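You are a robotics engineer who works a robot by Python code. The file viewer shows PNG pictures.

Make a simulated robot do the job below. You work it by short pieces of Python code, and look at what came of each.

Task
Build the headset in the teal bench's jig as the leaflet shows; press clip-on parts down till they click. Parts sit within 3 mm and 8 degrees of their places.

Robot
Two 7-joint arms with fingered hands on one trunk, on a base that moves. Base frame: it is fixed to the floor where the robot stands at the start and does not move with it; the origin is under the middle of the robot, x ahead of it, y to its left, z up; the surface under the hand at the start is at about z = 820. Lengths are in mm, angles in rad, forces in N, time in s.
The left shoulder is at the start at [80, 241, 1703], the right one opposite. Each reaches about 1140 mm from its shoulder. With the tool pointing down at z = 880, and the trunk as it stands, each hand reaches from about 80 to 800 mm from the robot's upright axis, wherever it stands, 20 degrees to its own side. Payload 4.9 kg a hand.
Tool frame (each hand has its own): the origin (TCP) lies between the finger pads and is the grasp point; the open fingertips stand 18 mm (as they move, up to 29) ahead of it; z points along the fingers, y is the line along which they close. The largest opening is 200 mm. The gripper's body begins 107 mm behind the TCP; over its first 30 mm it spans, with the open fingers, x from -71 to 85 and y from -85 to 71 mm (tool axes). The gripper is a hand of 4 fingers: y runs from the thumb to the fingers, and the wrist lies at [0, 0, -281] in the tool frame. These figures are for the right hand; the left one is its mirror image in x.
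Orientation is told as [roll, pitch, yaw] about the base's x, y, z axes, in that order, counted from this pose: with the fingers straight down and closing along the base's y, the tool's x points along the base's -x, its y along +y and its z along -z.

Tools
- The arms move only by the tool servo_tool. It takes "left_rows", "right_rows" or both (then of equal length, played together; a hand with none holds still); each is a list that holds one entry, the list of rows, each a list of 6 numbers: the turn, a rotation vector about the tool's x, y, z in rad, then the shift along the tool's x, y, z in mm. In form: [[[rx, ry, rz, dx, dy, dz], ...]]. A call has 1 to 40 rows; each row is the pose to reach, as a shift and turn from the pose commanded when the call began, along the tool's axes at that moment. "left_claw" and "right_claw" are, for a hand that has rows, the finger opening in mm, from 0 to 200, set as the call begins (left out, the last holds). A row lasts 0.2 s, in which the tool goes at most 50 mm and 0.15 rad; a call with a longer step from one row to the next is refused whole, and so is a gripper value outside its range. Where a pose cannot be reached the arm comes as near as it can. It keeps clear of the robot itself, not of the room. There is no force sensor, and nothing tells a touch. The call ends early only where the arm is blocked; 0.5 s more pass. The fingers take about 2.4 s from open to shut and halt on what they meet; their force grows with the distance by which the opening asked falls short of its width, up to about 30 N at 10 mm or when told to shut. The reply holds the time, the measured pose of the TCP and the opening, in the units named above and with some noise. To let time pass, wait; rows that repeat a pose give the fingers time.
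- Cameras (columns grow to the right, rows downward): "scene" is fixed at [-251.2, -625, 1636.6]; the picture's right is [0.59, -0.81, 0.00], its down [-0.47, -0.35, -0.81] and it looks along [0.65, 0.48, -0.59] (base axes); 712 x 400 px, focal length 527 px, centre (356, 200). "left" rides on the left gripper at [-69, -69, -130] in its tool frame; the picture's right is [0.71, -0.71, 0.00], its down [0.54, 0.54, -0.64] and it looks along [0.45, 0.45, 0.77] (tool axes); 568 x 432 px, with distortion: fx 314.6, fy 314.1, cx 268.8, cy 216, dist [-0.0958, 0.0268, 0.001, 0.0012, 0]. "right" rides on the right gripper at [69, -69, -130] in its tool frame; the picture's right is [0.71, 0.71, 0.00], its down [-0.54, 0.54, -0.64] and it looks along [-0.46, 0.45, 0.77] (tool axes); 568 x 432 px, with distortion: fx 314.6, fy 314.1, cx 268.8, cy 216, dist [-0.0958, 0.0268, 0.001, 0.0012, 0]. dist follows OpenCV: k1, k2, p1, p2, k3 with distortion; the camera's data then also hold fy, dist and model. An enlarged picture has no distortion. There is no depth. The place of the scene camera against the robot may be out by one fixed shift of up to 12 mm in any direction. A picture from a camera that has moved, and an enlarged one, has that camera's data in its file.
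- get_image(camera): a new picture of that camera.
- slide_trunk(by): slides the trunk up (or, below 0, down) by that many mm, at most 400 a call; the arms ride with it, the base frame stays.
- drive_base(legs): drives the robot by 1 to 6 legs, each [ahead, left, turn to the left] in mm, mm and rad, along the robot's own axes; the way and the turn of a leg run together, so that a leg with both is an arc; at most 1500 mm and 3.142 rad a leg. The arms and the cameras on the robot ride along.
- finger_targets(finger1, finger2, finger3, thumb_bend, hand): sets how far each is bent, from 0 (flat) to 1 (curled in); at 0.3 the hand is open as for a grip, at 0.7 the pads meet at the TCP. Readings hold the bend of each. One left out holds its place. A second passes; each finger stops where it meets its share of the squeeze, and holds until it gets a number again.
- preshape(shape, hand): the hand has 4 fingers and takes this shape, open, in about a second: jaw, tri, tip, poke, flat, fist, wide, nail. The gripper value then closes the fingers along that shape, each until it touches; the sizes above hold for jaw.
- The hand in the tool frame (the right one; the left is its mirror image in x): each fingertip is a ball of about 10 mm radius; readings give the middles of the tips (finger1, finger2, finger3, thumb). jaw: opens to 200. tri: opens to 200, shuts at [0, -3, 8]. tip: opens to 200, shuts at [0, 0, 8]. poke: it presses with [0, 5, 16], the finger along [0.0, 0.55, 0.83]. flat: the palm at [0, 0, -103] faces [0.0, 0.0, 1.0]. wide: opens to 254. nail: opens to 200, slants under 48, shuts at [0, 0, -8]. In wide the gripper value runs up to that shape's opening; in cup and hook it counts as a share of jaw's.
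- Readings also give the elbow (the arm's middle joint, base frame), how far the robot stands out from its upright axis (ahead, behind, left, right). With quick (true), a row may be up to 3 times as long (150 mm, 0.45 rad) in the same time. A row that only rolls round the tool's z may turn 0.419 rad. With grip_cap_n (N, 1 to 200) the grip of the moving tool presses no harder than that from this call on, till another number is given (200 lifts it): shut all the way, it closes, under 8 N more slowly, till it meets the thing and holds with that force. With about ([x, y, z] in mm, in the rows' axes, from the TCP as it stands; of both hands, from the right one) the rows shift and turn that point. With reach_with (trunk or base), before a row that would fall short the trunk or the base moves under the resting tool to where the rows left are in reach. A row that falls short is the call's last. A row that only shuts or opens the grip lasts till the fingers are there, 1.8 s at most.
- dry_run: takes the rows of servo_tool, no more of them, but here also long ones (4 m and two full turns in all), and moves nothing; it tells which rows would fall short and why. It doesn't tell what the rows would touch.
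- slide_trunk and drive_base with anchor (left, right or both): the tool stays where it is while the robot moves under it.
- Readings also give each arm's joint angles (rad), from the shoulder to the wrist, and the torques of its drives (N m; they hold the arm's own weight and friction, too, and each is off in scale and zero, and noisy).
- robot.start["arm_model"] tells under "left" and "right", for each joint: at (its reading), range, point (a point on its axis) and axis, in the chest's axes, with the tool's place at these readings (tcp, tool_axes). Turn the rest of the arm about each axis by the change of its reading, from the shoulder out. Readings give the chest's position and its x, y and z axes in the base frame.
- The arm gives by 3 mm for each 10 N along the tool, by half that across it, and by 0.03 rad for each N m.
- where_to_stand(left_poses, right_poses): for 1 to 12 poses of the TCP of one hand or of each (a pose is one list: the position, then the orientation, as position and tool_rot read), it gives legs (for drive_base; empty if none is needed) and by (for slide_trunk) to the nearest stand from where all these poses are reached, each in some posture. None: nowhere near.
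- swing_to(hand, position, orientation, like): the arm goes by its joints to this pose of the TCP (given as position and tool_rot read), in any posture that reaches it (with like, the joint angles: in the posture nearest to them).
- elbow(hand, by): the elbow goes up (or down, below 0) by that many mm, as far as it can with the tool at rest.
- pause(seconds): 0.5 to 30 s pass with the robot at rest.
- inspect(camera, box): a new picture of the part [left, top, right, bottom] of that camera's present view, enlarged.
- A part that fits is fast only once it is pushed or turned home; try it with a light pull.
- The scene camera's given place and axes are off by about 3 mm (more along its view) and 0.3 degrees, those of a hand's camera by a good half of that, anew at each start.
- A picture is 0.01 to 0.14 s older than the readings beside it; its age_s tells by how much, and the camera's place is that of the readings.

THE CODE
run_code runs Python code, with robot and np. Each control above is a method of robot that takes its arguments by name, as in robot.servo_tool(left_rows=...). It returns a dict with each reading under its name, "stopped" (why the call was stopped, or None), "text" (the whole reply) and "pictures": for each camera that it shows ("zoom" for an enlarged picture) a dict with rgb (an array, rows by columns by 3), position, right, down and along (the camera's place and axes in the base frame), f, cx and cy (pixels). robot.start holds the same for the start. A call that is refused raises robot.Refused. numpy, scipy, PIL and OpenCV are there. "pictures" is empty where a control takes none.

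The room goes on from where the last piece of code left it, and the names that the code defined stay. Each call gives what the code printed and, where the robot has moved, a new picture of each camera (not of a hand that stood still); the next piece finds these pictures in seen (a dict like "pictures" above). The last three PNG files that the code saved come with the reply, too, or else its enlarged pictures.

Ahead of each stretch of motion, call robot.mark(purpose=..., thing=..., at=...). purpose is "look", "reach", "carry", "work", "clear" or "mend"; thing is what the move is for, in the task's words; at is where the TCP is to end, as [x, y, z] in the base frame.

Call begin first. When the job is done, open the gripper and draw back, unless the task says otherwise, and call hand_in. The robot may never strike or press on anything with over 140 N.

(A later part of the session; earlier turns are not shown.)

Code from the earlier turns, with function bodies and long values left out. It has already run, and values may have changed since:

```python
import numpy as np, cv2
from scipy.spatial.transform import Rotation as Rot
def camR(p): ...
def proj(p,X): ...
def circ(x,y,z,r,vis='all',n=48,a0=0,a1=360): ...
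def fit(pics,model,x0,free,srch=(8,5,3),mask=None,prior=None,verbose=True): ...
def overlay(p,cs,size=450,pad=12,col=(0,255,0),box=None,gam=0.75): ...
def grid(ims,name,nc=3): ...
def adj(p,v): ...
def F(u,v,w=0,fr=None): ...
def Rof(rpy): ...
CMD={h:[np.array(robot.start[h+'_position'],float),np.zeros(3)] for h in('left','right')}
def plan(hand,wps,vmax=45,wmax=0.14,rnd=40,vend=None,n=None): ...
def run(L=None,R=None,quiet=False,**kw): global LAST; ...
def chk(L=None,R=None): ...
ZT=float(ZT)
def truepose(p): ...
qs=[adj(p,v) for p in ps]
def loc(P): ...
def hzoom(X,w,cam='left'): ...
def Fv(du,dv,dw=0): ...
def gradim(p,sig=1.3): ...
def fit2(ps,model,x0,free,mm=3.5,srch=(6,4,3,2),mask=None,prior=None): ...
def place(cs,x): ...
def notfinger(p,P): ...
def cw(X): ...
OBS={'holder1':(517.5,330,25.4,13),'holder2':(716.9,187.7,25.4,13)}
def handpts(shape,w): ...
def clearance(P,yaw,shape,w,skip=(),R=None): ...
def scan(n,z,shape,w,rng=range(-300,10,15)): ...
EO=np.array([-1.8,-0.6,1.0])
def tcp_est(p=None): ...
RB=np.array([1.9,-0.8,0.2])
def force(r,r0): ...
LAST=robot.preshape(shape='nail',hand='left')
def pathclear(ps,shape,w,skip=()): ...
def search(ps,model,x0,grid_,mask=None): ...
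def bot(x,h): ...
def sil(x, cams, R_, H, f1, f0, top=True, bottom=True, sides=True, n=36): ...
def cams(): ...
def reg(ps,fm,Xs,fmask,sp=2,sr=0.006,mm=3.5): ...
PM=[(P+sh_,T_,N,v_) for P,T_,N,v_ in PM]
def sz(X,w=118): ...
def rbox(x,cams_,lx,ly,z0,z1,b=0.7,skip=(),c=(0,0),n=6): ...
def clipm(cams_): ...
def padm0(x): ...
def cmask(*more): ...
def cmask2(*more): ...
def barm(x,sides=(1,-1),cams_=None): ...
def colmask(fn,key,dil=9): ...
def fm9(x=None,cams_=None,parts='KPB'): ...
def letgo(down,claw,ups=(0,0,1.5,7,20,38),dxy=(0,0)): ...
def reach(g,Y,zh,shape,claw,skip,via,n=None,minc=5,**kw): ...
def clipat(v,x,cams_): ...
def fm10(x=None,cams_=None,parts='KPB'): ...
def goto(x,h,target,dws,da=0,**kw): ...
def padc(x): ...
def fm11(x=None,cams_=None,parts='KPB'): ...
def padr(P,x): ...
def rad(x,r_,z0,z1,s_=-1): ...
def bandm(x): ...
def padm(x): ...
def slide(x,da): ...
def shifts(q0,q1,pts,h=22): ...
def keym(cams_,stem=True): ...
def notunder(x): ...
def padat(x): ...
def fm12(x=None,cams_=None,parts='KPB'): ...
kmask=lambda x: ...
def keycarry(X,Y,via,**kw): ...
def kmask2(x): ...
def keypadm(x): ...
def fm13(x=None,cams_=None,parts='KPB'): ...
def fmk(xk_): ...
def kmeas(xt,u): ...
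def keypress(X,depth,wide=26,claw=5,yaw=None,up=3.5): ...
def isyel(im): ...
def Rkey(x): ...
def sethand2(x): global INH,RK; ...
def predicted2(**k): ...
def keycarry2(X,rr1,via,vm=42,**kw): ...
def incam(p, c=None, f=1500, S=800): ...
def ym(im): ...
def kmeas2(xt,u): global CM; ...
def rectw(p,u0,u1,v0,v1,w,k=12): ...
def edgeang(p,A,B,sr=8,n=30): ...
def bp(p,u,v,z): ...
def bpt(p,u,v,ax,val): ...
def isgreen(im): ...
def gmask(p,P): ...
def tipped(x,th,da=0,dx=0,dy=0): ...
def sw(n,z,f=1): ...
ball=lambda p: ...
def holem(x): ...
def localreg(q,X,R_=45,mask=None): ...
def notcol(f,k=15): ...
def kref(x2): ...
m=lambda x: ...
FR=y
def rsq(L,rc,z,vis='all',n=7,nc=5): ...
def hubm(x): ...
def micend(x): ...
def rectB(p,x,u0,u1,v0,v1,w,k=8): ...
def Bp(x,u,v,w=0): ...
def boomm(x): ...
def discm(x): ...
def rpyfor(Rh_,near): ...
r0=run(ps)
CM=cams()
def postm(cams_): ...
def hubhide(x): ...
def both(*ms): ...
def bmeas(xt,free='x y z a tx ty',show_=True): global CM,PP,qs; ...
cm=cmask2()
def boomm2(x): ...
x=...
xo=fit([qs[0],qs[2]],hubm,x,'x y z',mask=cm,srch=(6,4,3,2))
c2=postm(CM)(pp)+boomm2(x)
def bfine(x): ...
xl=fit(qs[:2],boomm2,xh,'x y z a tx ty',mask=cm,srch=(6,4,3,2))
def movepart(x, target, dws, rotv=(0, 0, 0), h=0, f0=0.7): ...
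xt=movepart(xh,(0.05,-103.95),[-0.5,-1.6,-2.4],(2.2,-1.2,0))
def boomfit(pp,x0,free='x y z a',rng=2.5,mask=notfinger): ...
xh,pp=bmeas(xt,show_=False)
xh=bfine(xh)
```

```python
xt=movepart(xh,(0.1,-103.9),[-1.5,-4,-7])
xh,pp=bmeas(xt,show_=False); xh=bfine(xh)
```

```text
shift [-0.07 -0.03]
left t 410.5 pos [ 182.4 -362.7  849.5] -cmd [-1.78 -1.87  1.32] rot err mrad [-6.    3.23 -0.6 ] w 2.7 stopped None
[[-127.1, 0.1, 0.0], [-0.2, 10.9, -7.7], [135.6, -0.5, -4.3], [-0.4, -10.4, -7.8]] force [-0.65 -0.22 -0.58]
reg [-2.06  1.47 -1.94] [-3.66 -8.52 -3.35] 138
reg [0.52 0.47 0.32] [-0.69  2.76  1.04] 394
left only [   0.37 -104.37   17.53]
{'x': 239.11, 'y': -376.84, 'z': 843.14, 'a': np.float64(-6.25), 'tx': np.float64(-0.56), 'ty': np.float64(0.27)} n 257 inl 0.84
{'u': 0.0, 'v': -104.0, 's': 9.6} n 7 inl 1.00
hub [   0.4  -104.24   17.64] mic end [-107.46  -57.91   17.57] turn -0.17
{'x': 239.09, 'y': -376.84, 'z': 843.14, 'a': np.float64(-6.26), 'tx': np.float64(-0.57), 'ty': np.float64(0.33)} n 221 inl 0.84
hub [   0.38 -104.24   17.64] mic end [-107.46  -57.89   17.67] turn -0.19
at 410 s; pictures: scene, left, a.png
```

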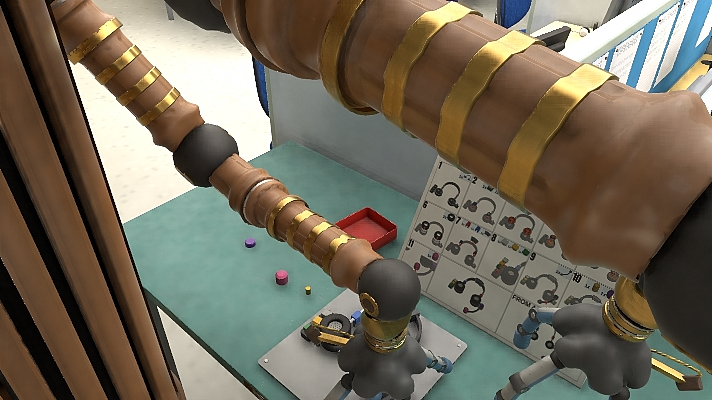

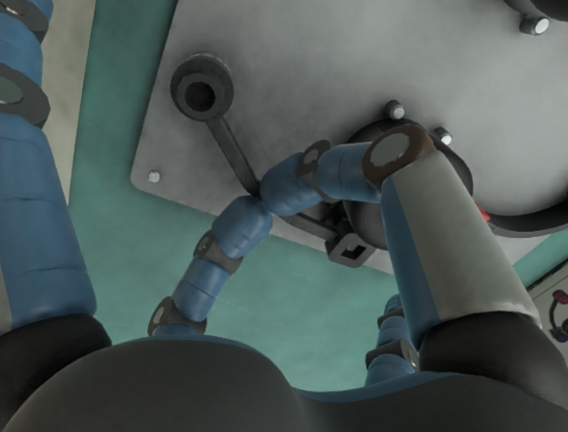

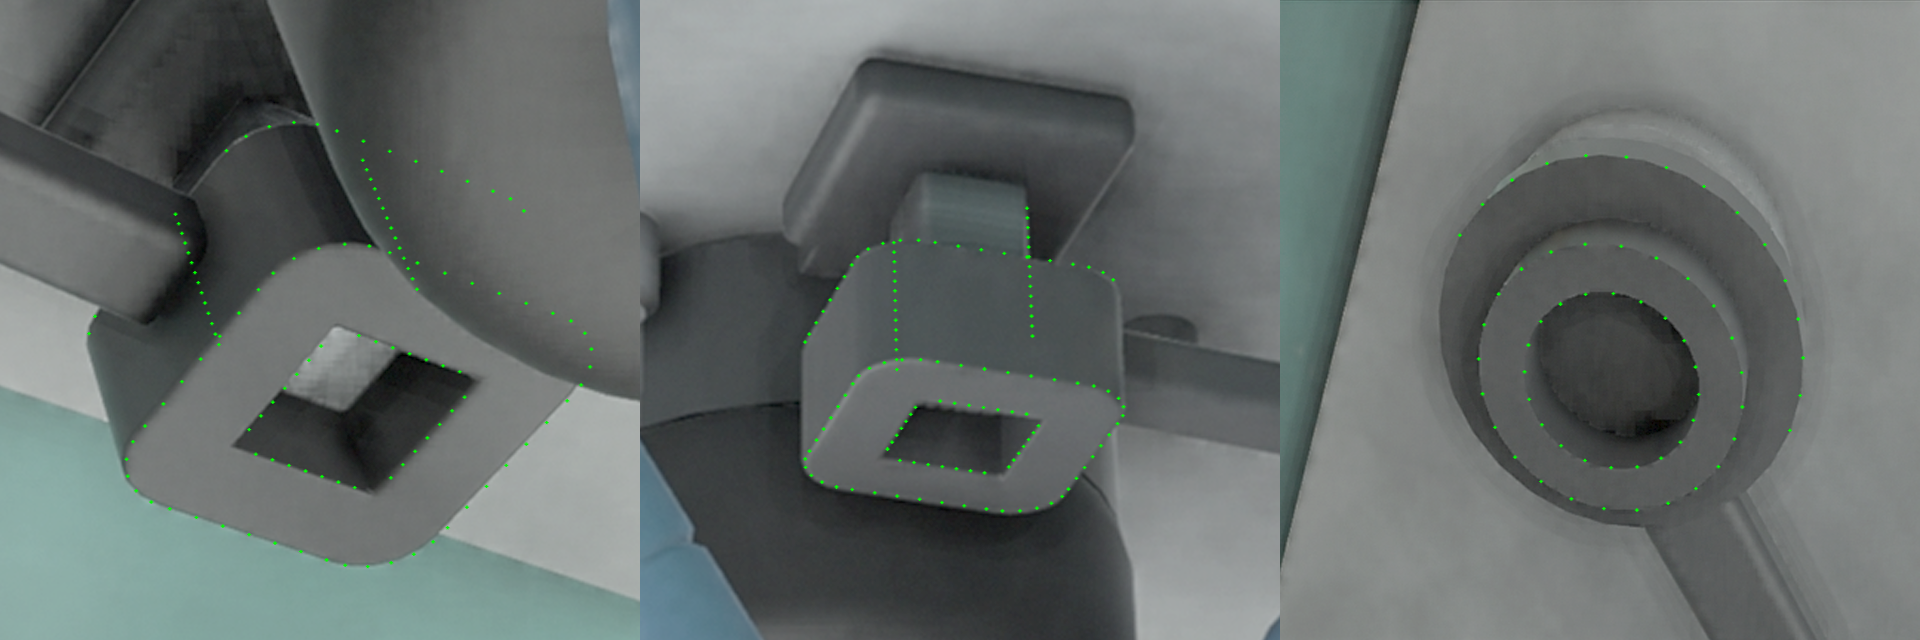

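```python
xt=movepart(xh,(0.05,-104.0),[-3,-7,-10.5,-12.5,-13.8])
xh,pp=bmeas(xt,show_=False); xh=bfine(xh)
```

```text
shift [-0.33  0.24]
left t 411.7 pos [ 183.1 -362.   836.4] -cmd [-0.78 -1.45  2.02] rot err mrad [-6.    3.23 -0.6 ] w 2.8 stopped None
[[-127.1, 0.1, 0.0], [-0.2, 10.9, -7.7], [135.6, -0.5, -4.3], [0.4, -9.1, -9.2]] force [-0.32 -1.02  0.1 ]
reg [-2.31  1.16 -1.67] [-3.09 -9.84 -3.91] 129
reg [0.13 0.09 0.13] [-0.24  3.91 -0.6 ] 480
left only [   0.5  -104.07    6.11]
{'x': 239.26, 'y': -376.44, 'z': 831.91, 'a': np.float64(-6.26), 'tx': np.float64(2.03), 'ty': np.float64(-1.96)} n 228 inl 0.71
{'u': 0.11, 'v': -104.19, 's': 9.5} n 12 inl 0.83
hub [   0.51 -103.83    6.41] mic end [-107.34  -57.51    4.95] turn -0.19
{'x': 238.95, 'y': -376.29, 'z': 832.01, 'a': np.float64(-6.48), 'tx': np.float64(2.37), 'ty': np.float64(-1.5)} n 197 inl 0.79
hub [   0.19 -103.71    6.51] mic end [-107.5   -56.99    6.23] turn -0.41
at 412 s; pictures: scene, left, a.png
```

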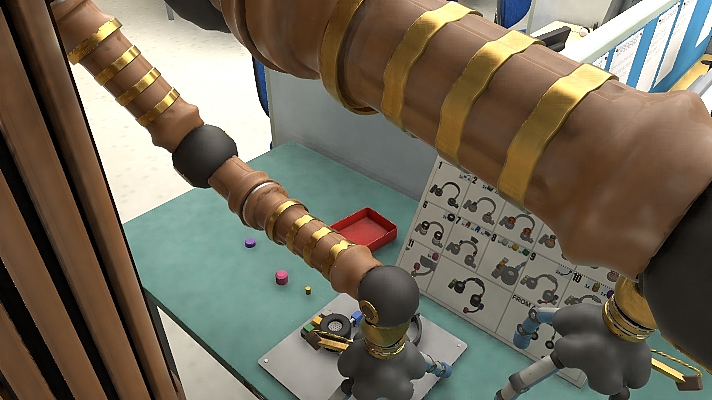

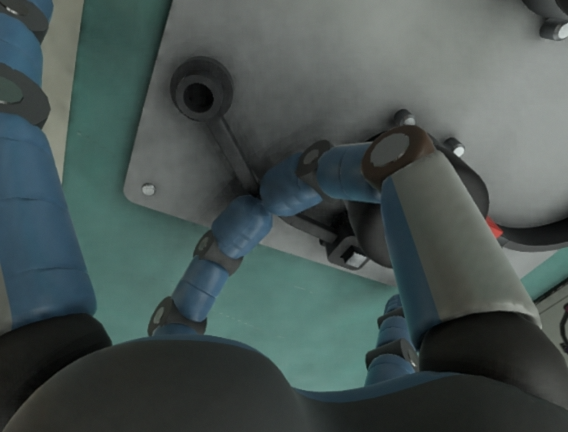

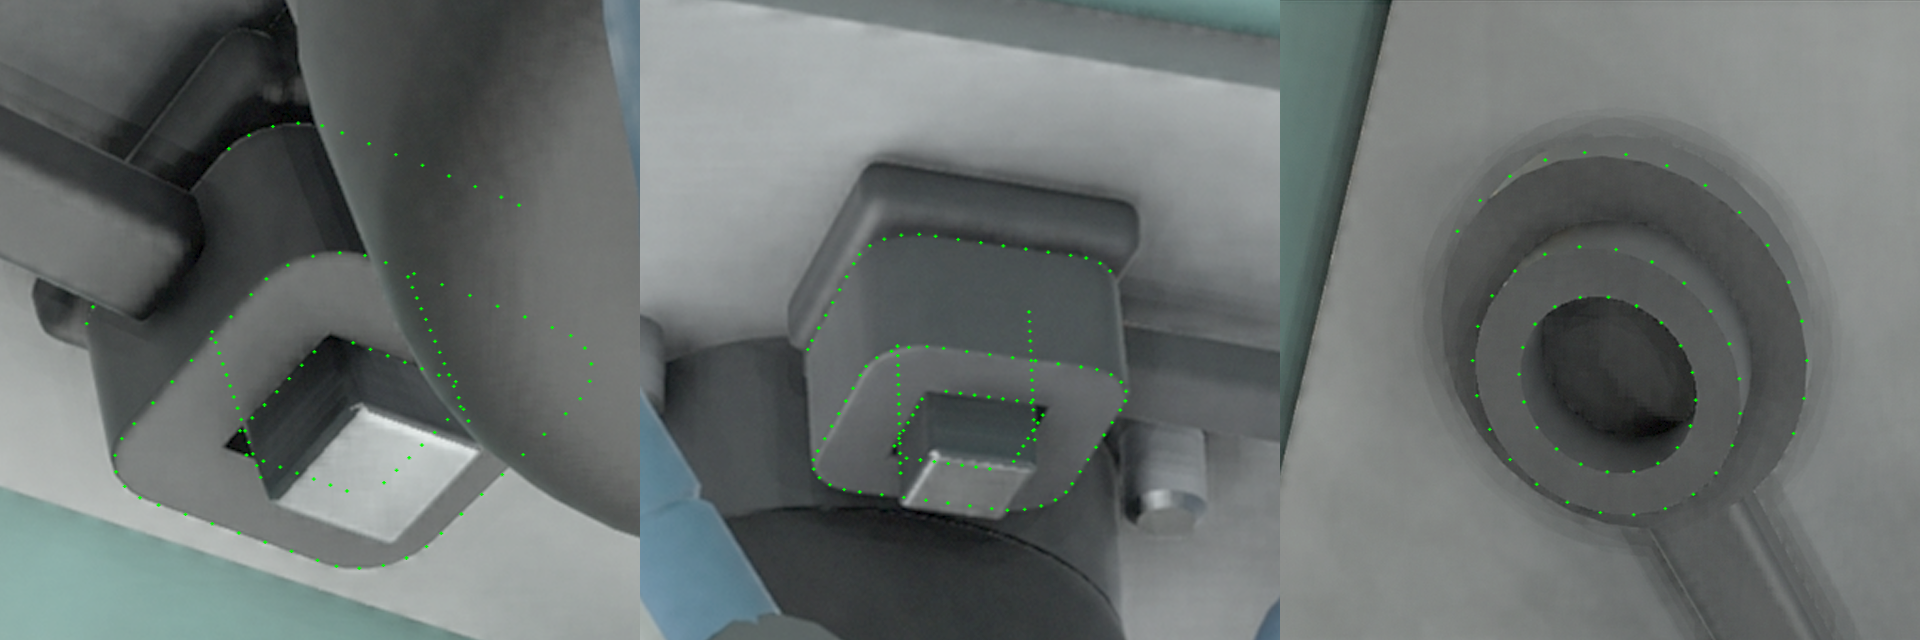

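```python
qb=adj(hzoom(F(0,-110,6),60,'right'),np.r_[0.13,0.09,0.13,-0.24e-3,3.91e-3,-0.6e-3]); qd=adj(hzoom(F(-108,-58,5),60,'right'),np.r_[0.13,0.09,0.13,-0.24e-3,3.91e-3,-0.6e-3])
def basem(x):
    y=dict(zip('xyz',F(0,-104,0)),a=FR['a']); return rbox(y,CM[2:],x['L'],x['L'],x['z0'],x['z1'],x['b'],n=9)
B0=dict(L=28,z0=-1,z1=6,b=1.5)
grid([overlay(qb,basem(B0)+boomm2(xh),900,box=(284,216,216),gam=0.6),overlay(qd,boomm(xh)+[circ(*F(-108,-58,-1),11)],900,box=(284,216,216),gam=0.6)],'a.png',2)
```

```text
at 412 s; pictures: a.png
```

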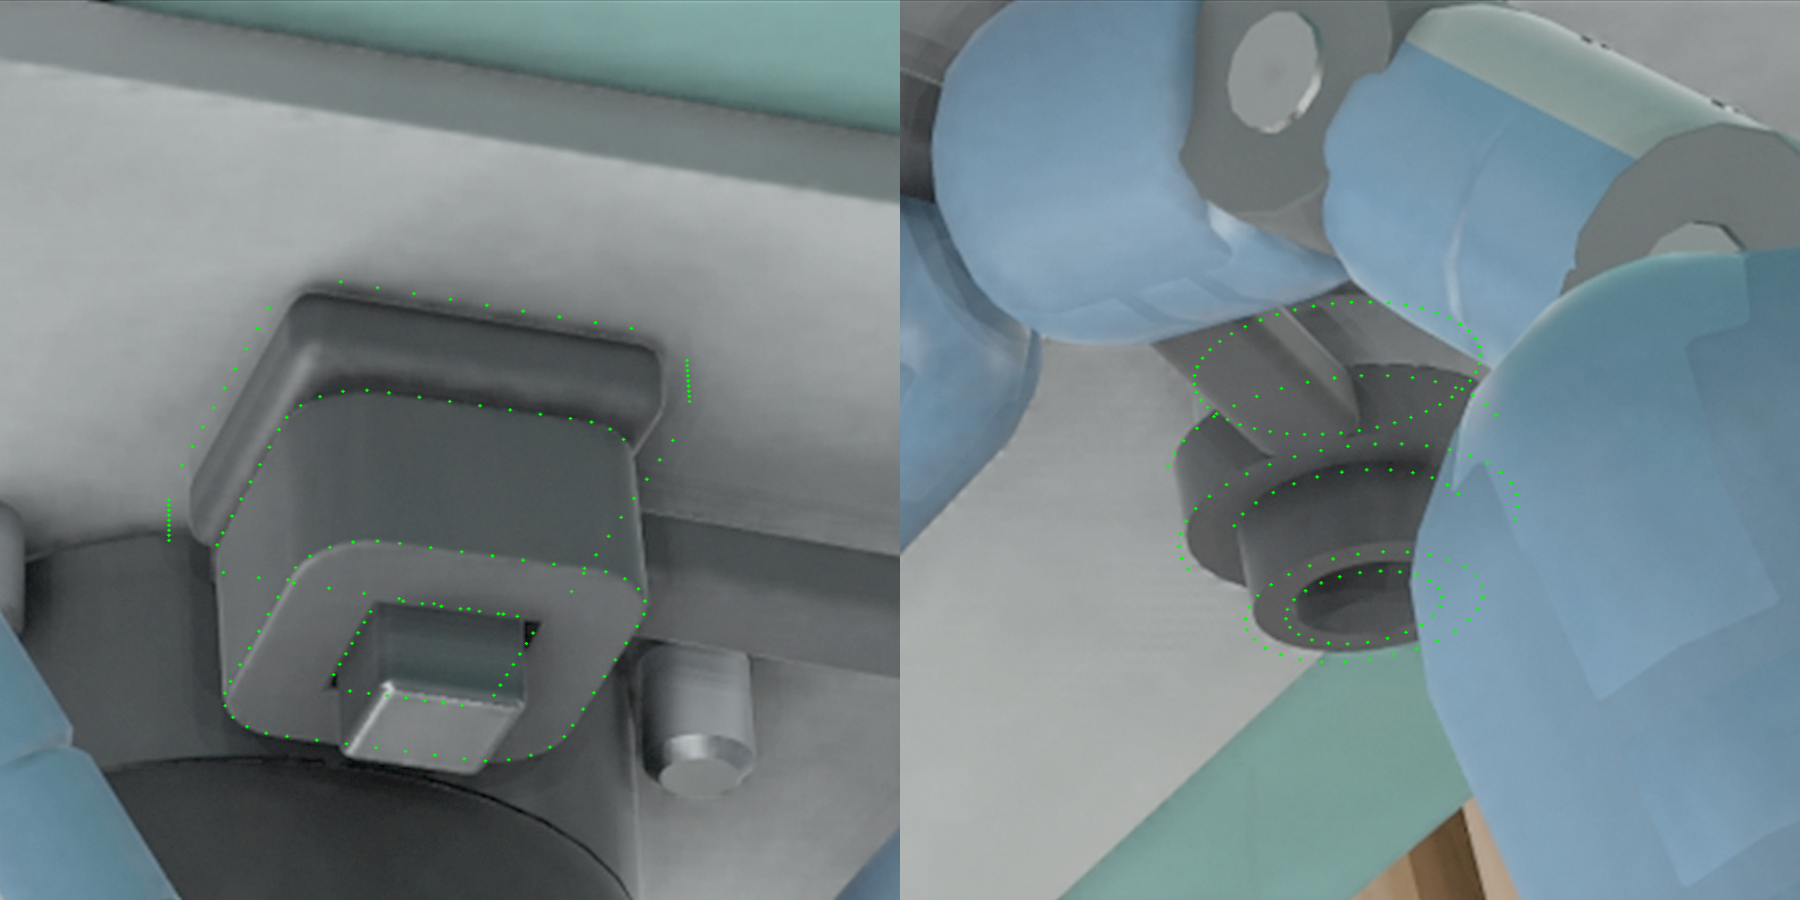

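```python
P0,rr=CMD['left']; rB=np.array([0,0,FR['a']+np.radians(-270+15)]); PB=cw(F(0,-106.3,31))
RT=np.array(LAST['right_position'])+np.array(LAST['right_fingertips'])@Rof(CMD['right'][1]).T; print(np.round(RT))
def rclear(ps,shape,w):
    out=[]
    for P,r_ in ps:
        H=handpts(shape,w); X=P+EO+H[:,:3]@Rof(r_).T; out.append(round(float((np.linalg.norm(X[:,None]-RT[None],axis=2)-H[:,3:]-12.5).min())))
    return out
psA=[(P0+[0,0,d_],rr) for d_ in(0.3,1.5,7,18)]
sv=CMD['left']; CMD['left']=list(psA[-1])
psB=plan('left',[(P0+Fv(3,-5,45),rr),(PB+Fv(-3,-5,24),rB),(PB+Fv(0,-1.5,6),rB),(PB,rB)],vmax=24,rnd=20); CMD['left']=sv
OBS['post']=(*F(0,-104)[:2],6,30)
print(pathclear(psA+psB,'nail',20),rclear(psA+psB,'nail',20),chk(psA+psB)[:25])
```

```text
[[ 248. -657.  926.]
 [ 227. -544.  957.]
 [ 346. -522.  957.]
 [ 366. -637.  925.]]
[(2.0, 'stackR'), (2.0, 'stackR'), (2.0, 'stackR'), (2.0, 'stackR'), (4.0, 'stackR'), (10.0, 'stackR'), (9.0, 'stackR'), (9.0, 'stackR'), (8.0, 'stackR'), (8.0, 'stackR'), (8.0, 'stackR'), (10.0, 'stackR'), (11.0, 'stackR'), (4.0, 'stackL'), (2.0, 'stackL')] [99, 99, 100, 101, 100, 88, 73, 64, 60, 61, 56, 48, 44, 54, 60] every row is in reach
lef
at 412 s; pictures: scene
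```

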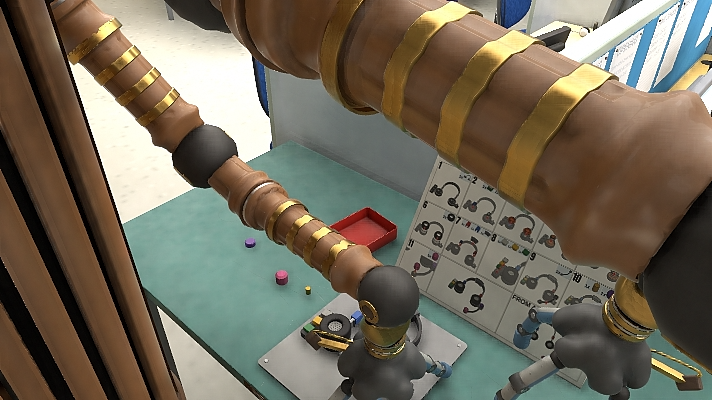

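```python
robot.mark(purpose='clear',thing='boom',at=[float(v) for v in PB])
r0=run([psA[0]]+psA+psB,left_claw=12.5,grip_cap_n=20); print(r0['left_fingertips'],loc(tcp_est()-RB))
CM=cams(); vR=np.r_[0.13,0.09,0.13,-0.24e-3,3.91e-3,-0.6e-3]
qL=hzoom(F(0,-104,15),170); qR=adj(hzoom(F(0,-104,15),80,'right'),vR); qd=adj(hzoom(F(-108,-58,8),60,'right'),vR); qS=sz(F(0,-104,15),70)
xt=dict(xh,tx=0.,ty=0.); c2=boomm2(xt)+fm13()+PM
grid([overlay(qL,c2,640,box=(284,216,216),gam=0.6),overlay(qR,c2,640,box=(284,216,216),gam=0.6),overlay(qd,c2,640,box=(284,216,216),gam=0.6),overlay(qS,c2,640,box=(*proj(qS,F(0,-104,15)),200),gam=0.6)],'a.png',2)
```

```text
left t 416.3 pos [ 239.1 -380.5  856.4] -cmd [-3.09 -1.46  0.7 ] rot err mrad [ 2.66  2.44 -1.6 ] w 12.3 stopped None
[[-144.5, 0.0, -11.7], [0.1, 16.0, -7.9], [142.4, -0.3, -11.2], [0.7, -16.4, -8.3]] [  -0.51 -106.66   30.86]
at 416 s; pictures: scene, left, a.png
```

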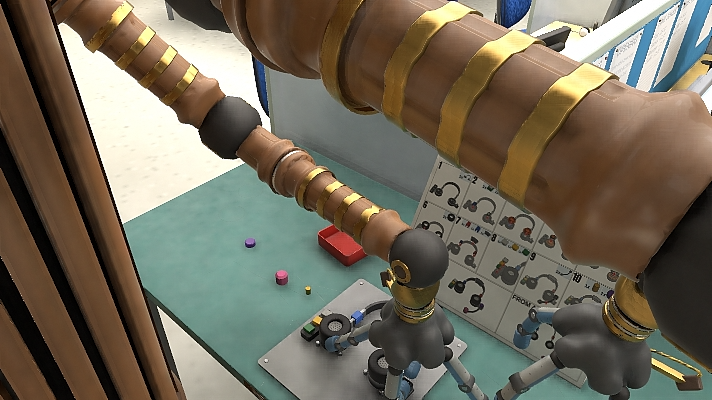

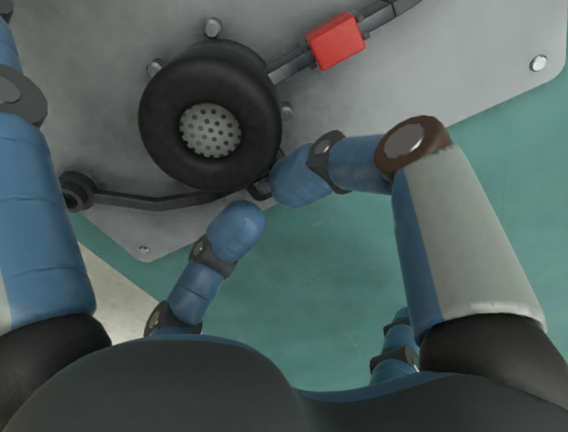

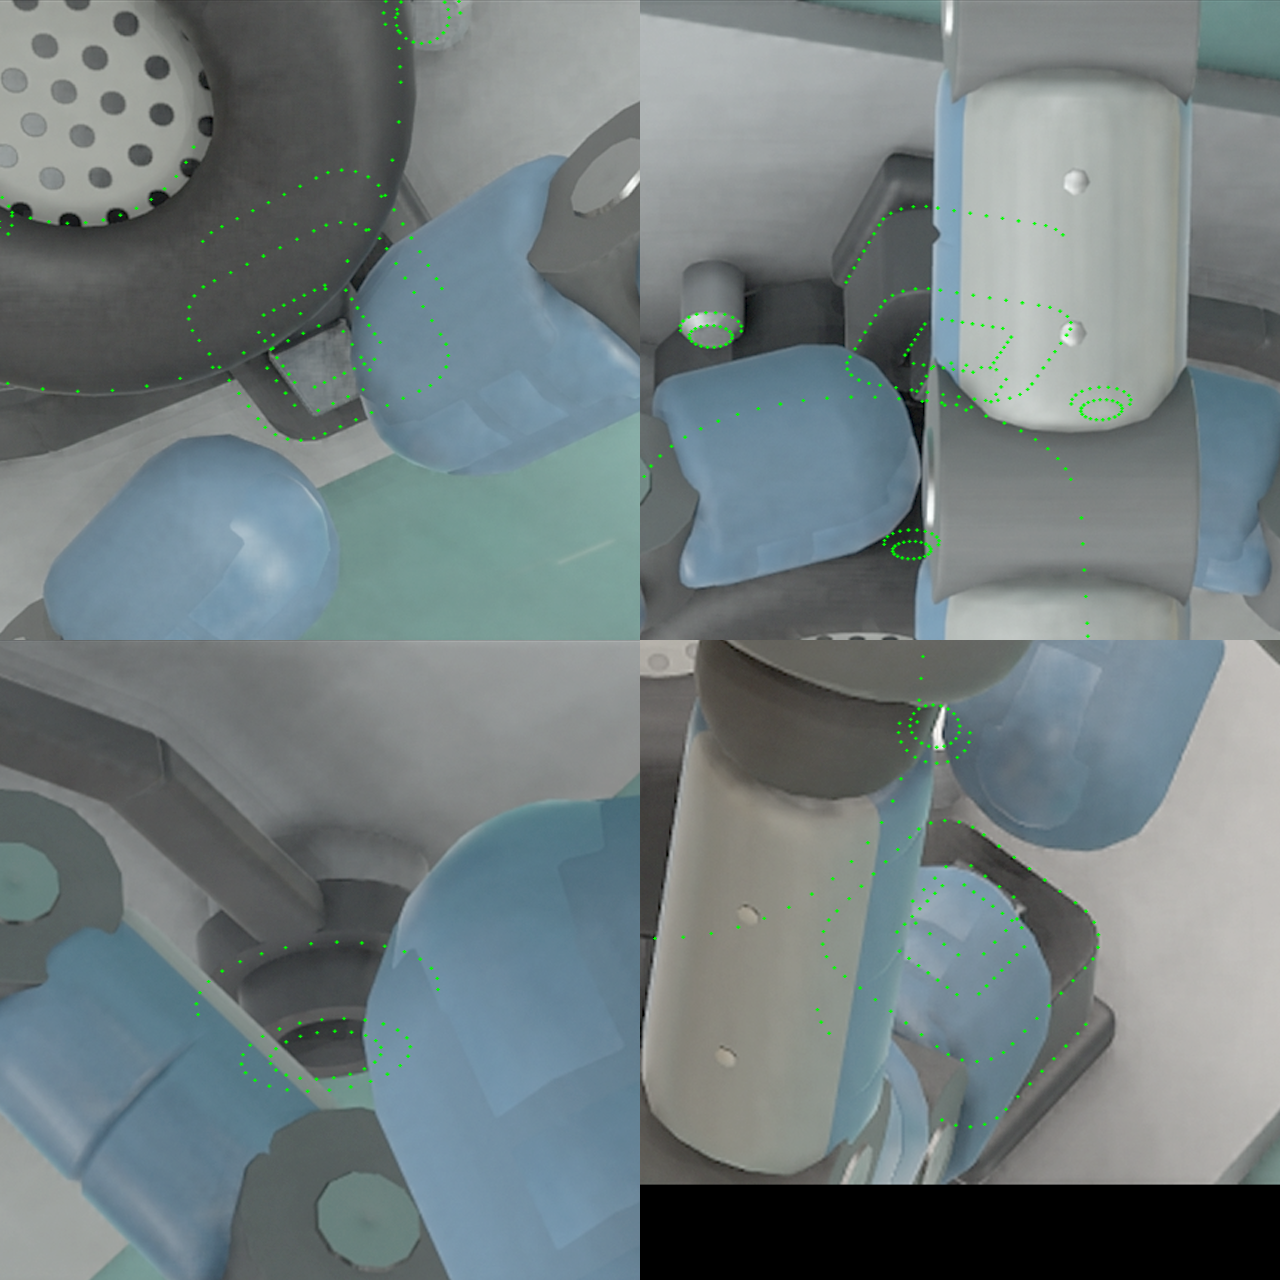

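```python
def tcp_reg(X,EL,mk=None):
    fm=fm13()+PM; L=[hzoom(X,170)]+[hzoom(E,170) for E in EL]
    for q in L: gradim(q); notfinger(q,X[None])
    v=reg(L,fm,[X]+EL,mk or cmask2()); T=truepose(L[0])[0]; Rc=camR(L[0]); Ra=camR(adj(L[0],v))
    return np.array(L[0]['position'])+v[:3]+Ra.T@Rc@(T-np.array(L[0]['position'])),adj(L[0],v),v
Tr,qL,vL=tcp_reg(F(0,-104,20),[F(-15,-40,20),F(20,-45,20),F(60,-60,20)]); print(loc(Tr),loc(tcp_est()-RB))
grid([overlay(qL,c2,700,box=(284,216,216),gam=0.6)],'a.png',1)
xpre=fit([qR,qS],hubm,xt,'z',mask=notfinger,srch=(3,2)); qpre=[qR,qS]
```

```text
reg [-2.03 -0.45 -0.75] [ 4.48 -6.17 -0.93] 198
[   0.14 -108.24   29.54] [  -0.51 -106.66   30.86]
{'z': 832.09} n 59 inl 0.75
at 416 s; pictures: a.png
```

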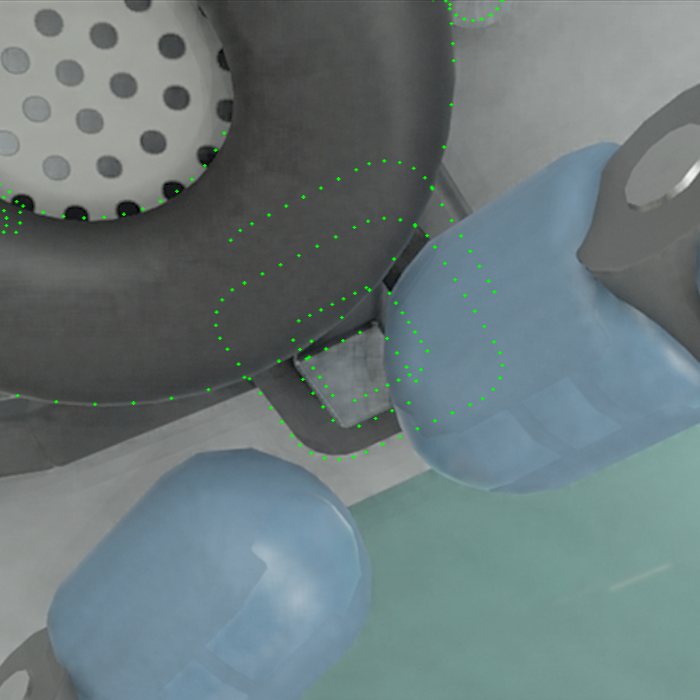

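```python
robot.mark(purpose='work',thing='boom',at=[float(v) for v in cw(F(0,-106.3,18))])
P0,rr=CMD['left']; PC=P0+Fv(0.5,1.2,0)
r=run([(PC+[0,0,-d_],rr) for d_ in(2,6,10,13.5,16.5,18.5)]); print(r['left_fingertips'],force(r,r0),loc(np.array(r['left_position'])-RB))
qR=adj(hzoom(F(0,-104,15),80,'right'),vR); qS=sz(F(0,-104,15),70)
x1=search([qR,qS],hubm,xpre,dict(z=np.arange(-3,0.6,0.2)),notfinger); x1=fit([qR,qS],hubm,x1,'z',mask=notfinger,srch=(3,2)); print(loc(bot(x1,0)))
grid([overlay(qR,hubm(x1),640,box=(284,216,150),gam=0.6),overlay(qS,hubm(x1),640,box=(*proj(qS,F(0,-104,15)),170),gam=0.6)],'a.png',2)
```

```text
left t 418.0 pos [ 240.3 -380.1  843.5] -cmd [-2.52 -2.2   6.3 ] rot err mrad [ 0.37  4.11 -1.6 ] w 14.5 stopped None
[[-144.5, 0.0, -11.7], [0.1, 16.3, -8.8], [142.4, -0.3, -11.2], [0.1, -15.1, -9.0]] [-1.6   1.96 10.83] [  -0.04 -106.76   17.8 ]
{'z': 831.23} n 39 inl 0.62
[   0.19 -103.71    5.73]
at 418 s; pictures: scene, left, a.png
```

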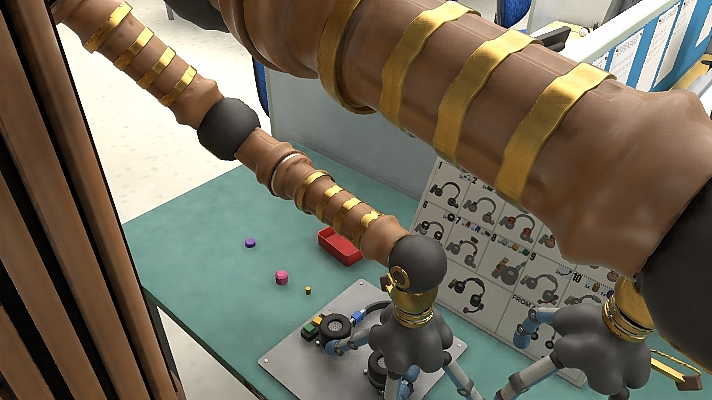

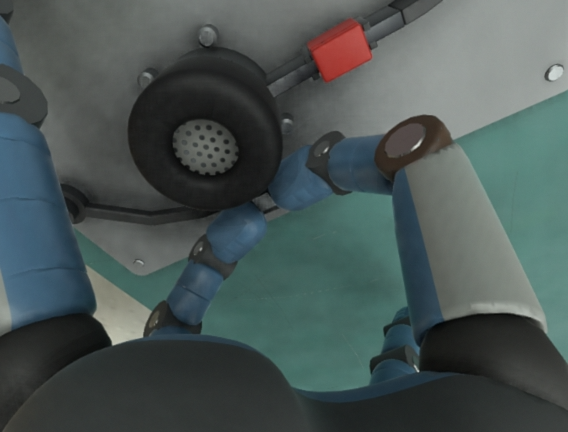

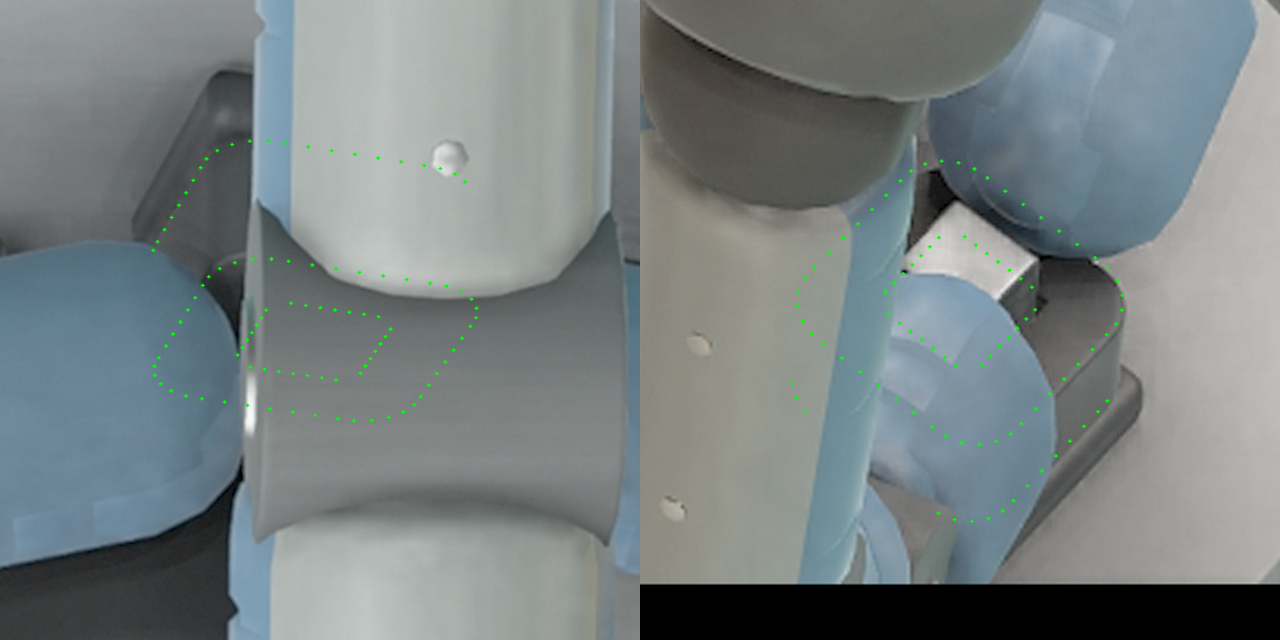

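```python
P0,rr=CMD['left']; r=run([(P0+[0,0,-2],rr)],quiet=True); print(force(r,r0))
P0,rr=CMD['left']
robot.mark(purpose='clear',thing='boom',at=[float(v) for v in P0+[0,0,58]])
r=run([(P0+Fv(0,v_,d_),rr) for v_,d_ in((0,5),(0,13),(-1,27),(-1.5,45),(0,58))])
qR=adj(hzoom(F(0,-104,15),60,'right'),vR); qS=sz(F(0,-104,15),60); qd=adj(hzoom(F(-108,-58,8),60,'right'),vR)
x1=search([qR,qS],hubm,xpre,dict(z=np.arange(-3,0.6,0.2),x=np.arange(-1,1.1,.25),y=np.arange(-1,1.1,.25)),notfinger); x1=fit([qR,qS],hubm,x1,'x y z a',mask=notfinger,srch=(4,3,2)); print(loc(bot(x1,0)))
grid([overlay(qR,hubm(x1)+fm13(),640,box=(284,216,216),gam=0.6),overlay(qS,hubm(x1)+fm13(),640,box=(*proj(qS,F(0,-104,15)),190),gam=0.6),overlay(qd,boomm(x1),640,box=(284,216,216),gam=0.6)],'a.png',3)
```

```text
[-1.94  0.62 10.59]
left t 420.2 pos [ 239.3 -378.7  895.5] -cmd [-3.52 -0.8   2.3 ] rot err mrad [0.52 3.12 0.4 ] w 11.0 stopped None
{'x': 239.33, 'y': -376.54, 'z': 830.86, 'a': np.float64(-6.22)} n 99 inl 0.80
[   0.59 -103.92    5.36]
at 420 s; pictures: scene, left, a.png
```

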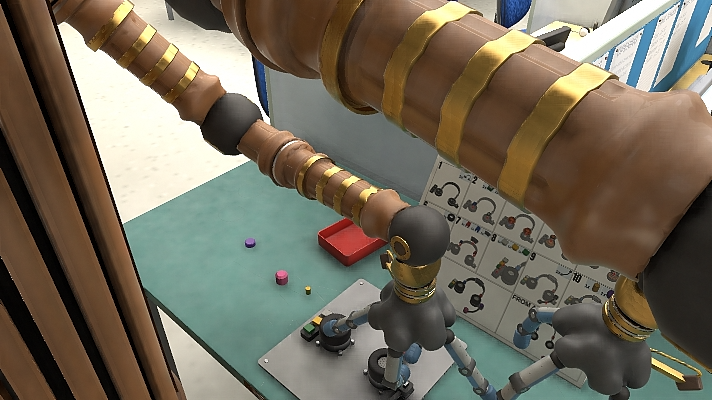

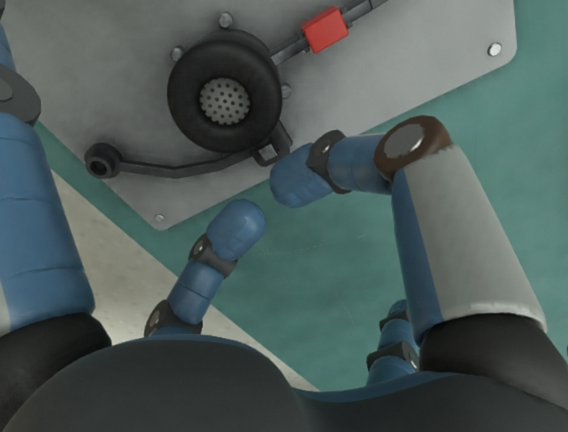

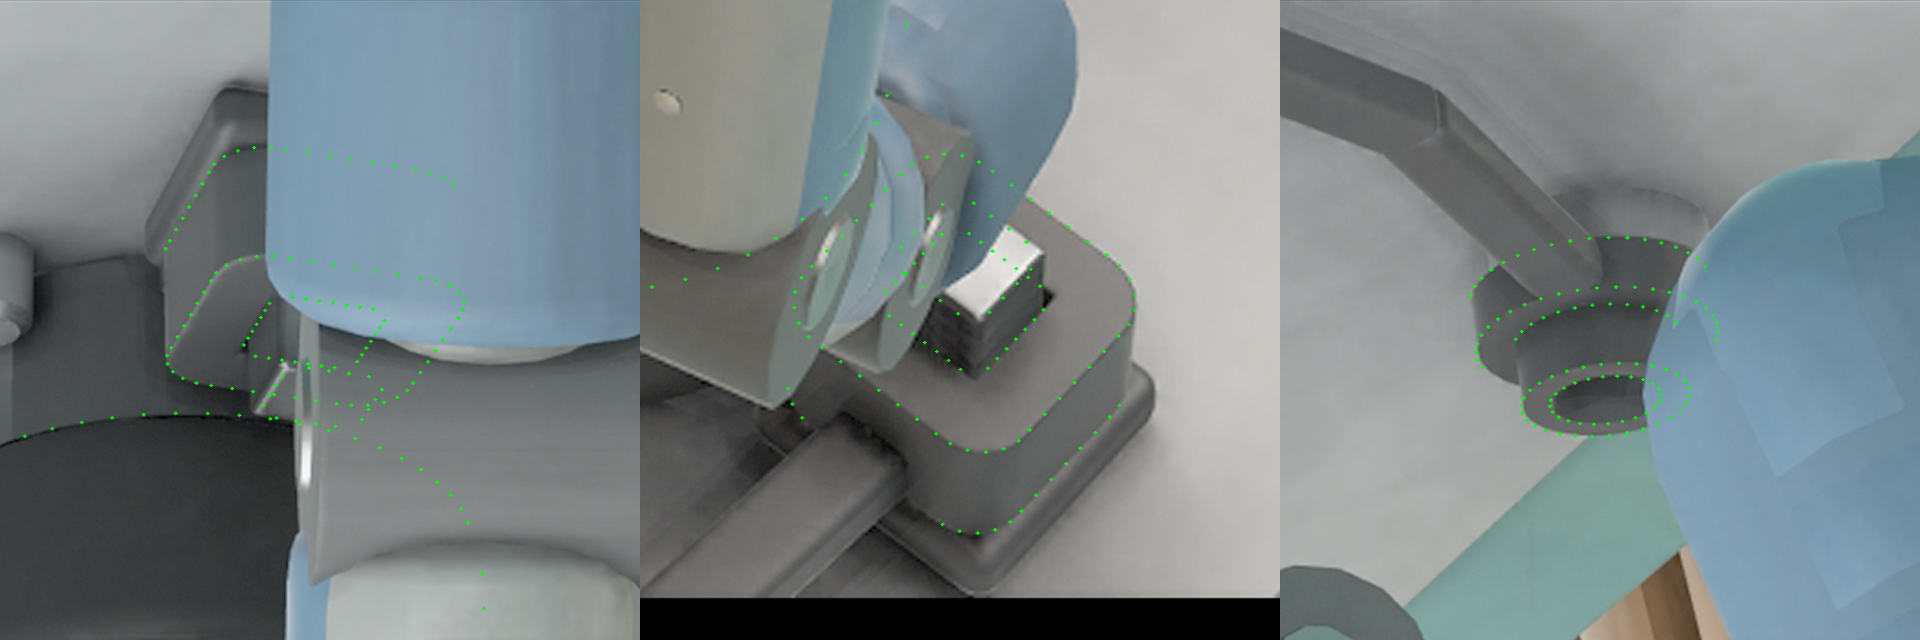

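```python
BF=fit([qR,qS,qd],boomm2,x1,'x y z a tx ty',mask=notfinger,srch=(4,3,2)); print(loc(Bp(BF,0,0)),loc(Bp(BF,-108,46)))
def addF(n,u,v,r_,w): OBS[n]=(*F(u,v)[:2],r_,w+6.2)
for s_ in(-1,1):
    for u in(35,45): addF('band%d_%d'%(s_,u),u,60*s_,4,18)
    addF('clip%d'%s_,60,60*s_,11,22)
    for u in(75,85): addF('band%d_%d'%(s_,u),u,60*s_,4,18)
for a in range(-84,85,8): addF('arc%d'%a,84.2+60*np.cos(np.radians(a)),60*np.sin(np.radians(a)),9 if abs(a)<25 else 4,22 if abs(a)<25 else 18)
for u in(-24,-12,0,12,24): addF('keys%d'%u,u,106,15,21)
addF('post',0,-104,15,24); addF('socket',-108,-58,13,19)
for i,(u,v) in enumerate(((-20,-103),(-30,-102.5),(-40,-102),(-50,-99),(-60,-95),(-70,-92),(-80,-83),(-90,-74))): addF('arm%d'%i,u,v,5,11.5)
rg=range(-330,-90,10)
scan('mic',827,'nail',24,rg); scan('cap',823,'nail',38,rg); scan('foam',832,'nail',40,rg)
for nm,u,v,w,sk,op in(('socket',-108,-58,19,('socket',),20),('capseat',0,-104,19,('post',),34),('foamseat',-108,-58,24,('socket',),38)):
    print(nm,[(a,)+clearance(F(u,v,w),np.radians(a),'nail',op,sk) for a in rg])
qa=sz([322.3,-89.3,826],30); qb=sz([361.6,120.4,825],36); qc=sz([316.7,-21.4,831],40)
nul=[(np.array([[0,0,0.]]),np.array([[1.,0,0]]),np.array([[0,1.,0]]),'all')]
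grid([overlay(q_,nul,500,box=(356,200,200),gam=0.7) for q_ in(qa,qb,qc)],'a.png',3)
```

```text
{'x': 239.31, 'y': -376.58, 'z': 830.87, 'a': np.float64(-6.08), 'tx': np.float64(-0.18), 'ty': np.float64(0.1)} n 134 inl 0.82
[   0.57 -103.96    5.37] [-107.43  -57.95    5.36]
mic [(-330, -11.0, 'tray0_0.9'), (-320, -12.0, 'keys-24'), (-310, -12.0, 'keys-12'), (-300, -12.0, 'stackL'), (-290, -12.0, 'stackL'), (-280, -12.0, 'band1_45'), (-270, -12.0, 'clip1'), (-260, -12.0, 'arc84'), (-250, -9.0, 'arc60'), (-240, 14.0, 'arc52'), (-230, 15.0, 'keys12'), (-220, 10.0, 'keys24'), (-210, 5.0, 'keys24'), (-200, 5.0, 'keys24'), (-190, -12.0, 'tray0_0.0'), (-180, -12.0, 'tray0_0.1'), (-170, -12.0, 'tray0_0.4'), (-160, -12.0, 'tray0_0.6'), (-150, -11.0, 'tray0_0.9'), (-140, -12.0, 'keys-24'), (-130, -12.0, 'keys-12'), (-120, -12.0, 'stackL'), (-110, -12.0, 'stackL'), (-100, -12.0, 'band1_45')]
cap [(-330, 63.0, 'tray1_0.0'), (-320, 54.0, 'foam'), (-310, 31.0, 'foam'), (-300, 7.0, 'foam'), (-290, -12.0, 'foam'), (-280, -6.0, 'foam'), (-270, 20.0, 'foam'), (-260, 43.0, 'foam'), (-250, 25.0, 'tray0_0.8'), (-240, 5.0, 'tray1_0.0'), (-230, -1.0, 'tray1_0.0'), (-220, 21.0, 'tray1_0.1'), (-210, 43.0, 'tray1_0.1'), (-200, 48.0, 'foam'), (-190, 49.0, 'foam'), (-180, 55.0, 'foam'), (-170, 65.0, 'foam'), (-160, 69.0, 'tray1_0.0'), (-150, 63.0, 'tray1_0.0'), (-140, 54.0, 'foam'), (-130, 31.0, 'foam'), (-120, 7.0, 'foam'), (-110, -12.0, 'foam'), (-100, -6.0, 'foam')]
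foam [(-330, 15.0, 'mic'), (-320, 24.0, 'mic'), (-310, 7.0, 'keys-24'), (-300, -9.0, 'keys-24'), (-290, -12.0, 'keys0'), (-280, -12.0, 'keys24'), (-270, 5.0, 'keys24'), (-260, 30.0, 'keys24'), (-250, 37.0, 'mic'), (-240, 43.0, 'tray0_0.0'), (-230, 19.0, 'tray0_0.0'), (-220, -6.0, 'tray0_0.0'), (-210, -11.0, 'tray0_0.1'), (-200, -12.0, 'tray0_0.4'), (-190, -12.0, 'tray0_0.6'), (-180, -12.0, 'tray0_0.9'), (-170, -6.0, 'tray1_0.0'), (-160, 7.0, 'mic'), (-150, 15.0, 'mic'), (-140, 24.0, 'mic'), (-130, 7.0, 'keys-24'), (-120, -9.0, 'keys-24'), (-110, -12.0, 'keys0'), (-100, -12.0, 'keys24')]
socket [(-330, -9.0, 'stackL'), (-320, -12.0, 'stackL'), (-310, -12.0, 'stackL'), (-300, 3.0, 'arm7'), (-290, 4.0, 'arm7'), (-280, 5.0, 'stackR'), (-270, 6.0, 'stackR'), (-260, 10.0, 'arm7'), (-250, 13.0, 'arm7'), (-240, 15.0, 'arm7'), (-230, 15.0, 'post'), (-220, -4.0, 'post'), (-210, -12.0, 'post'), (-200, -12.0, 'stackR'), (-190, -12.0, 'stackR'), (-180, -12.0, 'stackR'), (-170, -9.0, 'stackR'), (-160, 4.0, 'arm7'), (-150, -9.0, 'stackL'), (-140, -12.0, 'stackL'), (-130, -12.0, 'stackL'), (-120, 3.0, 'arm7'), (-110, 4.0, 'arm7'), (-100, 5.0, 'stackR')]
capseat [(-330, -12.0, 'stackR'), (-320, -11.0, 'stackR'), (-310, -6.0, 'stackR'), (-300, -1.0, 'stackR'), (-290, -1.0, 'stackL'), (-280, -12.0, 'stackL'), (-270, -12.0, 'stackL'), (-260, 2.0, 'stackR'), (-250, -2.0, 'stackR'), (-240, -7.0, 'stackR'), (-230, -12.0, 'stackR'), (-220, -12.0, 'stackR'), (-210, -12.0, 'socket'), (-200, -12.0, 'stackR'), (-190, -12.0, 'stackR'), (-180, -12.0, 'stackR'), (-170, -12.0, 'stackR'), (-160, -12.0, 'arc-60'), (-150, -12.0, 'stackR'), (-140, -11.0, 'stackR'), (-130, -6.0, 'stackR'), (-120, -1.0, 'stackR'), (-110, -1.0, 'stackL'), (-100, -12.0, 'stackL')]
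foamseat [(-330, -9.0, 'stackL'), (-320, -12.0, 'stackL'), (-310, -12.0, 'stackL'), (-300, 9.0, 'arm7'), (-290, 5.0, 'stackR'), (-280, 2.0, 'stackR'), (-270, 3.0, 'stackR'), (-260, 8.0, 'stackR'), (-250, 16.0, 'stackR'), (-240, 23.0, 'arm7'), (-230, 16.0, 'post'), (-220, -4.0, 'post'), (-210, -12.0, 'post'), (-200, -12.0, 'stackR'), (-190, -12.0, 'stackR'), (-180, -12.0, 'stackR'), (-170, -9.0, 'stackR'), (-160, 9.0, 'arm7'), (-150, -9.0, 'stackL'), (-140, -12.0, 'stackL'), (-130, -12.0, 'stackL'), (-120, 9.0, 'arm7'), (-110, 5.0, 'stackR'), (-100, 2.0, 'stackR')]
at 420 s; pictures: a.png
```

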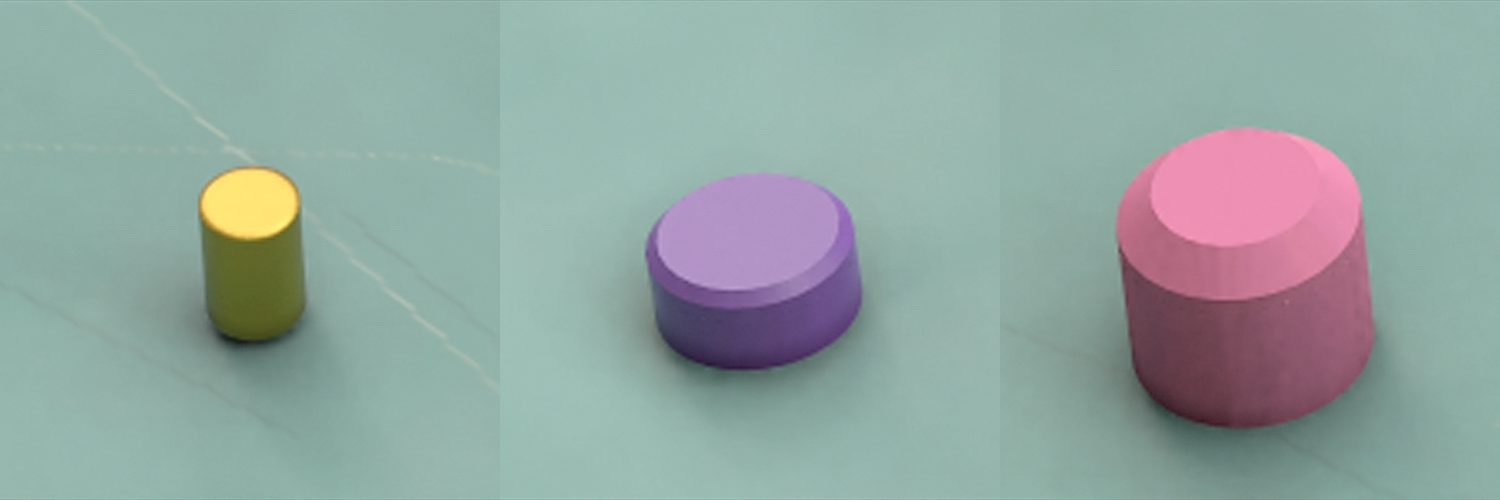

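```python
def micm(cams_): return lambda x: sil(x,cams_,x['r'],x['h'],0.3,x['f0'],n=24)
CM=cams(); MI=dict(x=322.3,y=-89.3,z=ZT,r=5.,h=16.,f0=1.5,tx=0.,ty=0.)
def mtop(x): return micm(CM)(x)+[circ(x['x'],x['y'],x['z']+x['h'],x['r']-0.15,'near',30)]
MI=search([qa],mtop,MI,dict(x=np.arange(-2,2.1,.4),y=np.arange(-2,2.1,.4),h=np.arange(-2,3,.5)),None); MI=fit([qa],mtop,MI,'x y r h f0',srch=(8,5,3))
Ym=np.radians(-235)
robot.mark(purpose='reach',thing='mic',at=[MI['x'],MI['y'],827.5])
P0,rr=CMD['left']
r=reach(MI,Ym,849,'nail',26,('mic',),[(np.array([262,-290,912.]),rr+[0,0,0.1])],left_claw=26,grip_cap_n=20)
CM=cams(); X=bot(MI,-8); q=hzoom(X,100); qS=sz(X,40)
xl=fit2([q],micm(CM),MI,'x y',mm=4,mask=notfinger); x3=fit([q,qS],micm(CM),xl,'x y z',mask=notfinger,srch=(8,5,3)); print(truepose(q)[0],tcp_est())
grid([overlay(qa,mtop(MI),500,gam=0.7),overlay(q,micm(CM)(xl),500,box=(284,216,216),gam=0.7),overlay(qS,micm(CM)(x3),500,box=(356,200,200),gam=0.7)],'a.png',3)
```

```text
{'x': 323.47, 'y': -88.21, 'r': 5.17, 'h': 13.26, 'f0': -3.95} n 65 inl 0.71
10 rows (15.0, 'stackL') every row is in reach
left t 423.0 pos [324.1 -88.9 849. ] -cmd [-2.67 -1.29  1.  ] rot err mrad [ 3.36 -1.31  1.34] w 25.1 stopped None
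[[-145.2, 0.3, -12.8], [0.1, 22.0, -8.1], [143.4, 0.0, -10.9], [0.2, -22.5, -7.7]]
{'x': 323.35, 'y': -92.02} n 48 inl 0.83
{'x': 323.36, 'y': -91.93, 'z': 819.39} n 57 inl 0.74
[324.55 -89.29 849.03] [324.21 -88.32 849.08]
at 423 s; pictures: scene, left, a.png
```

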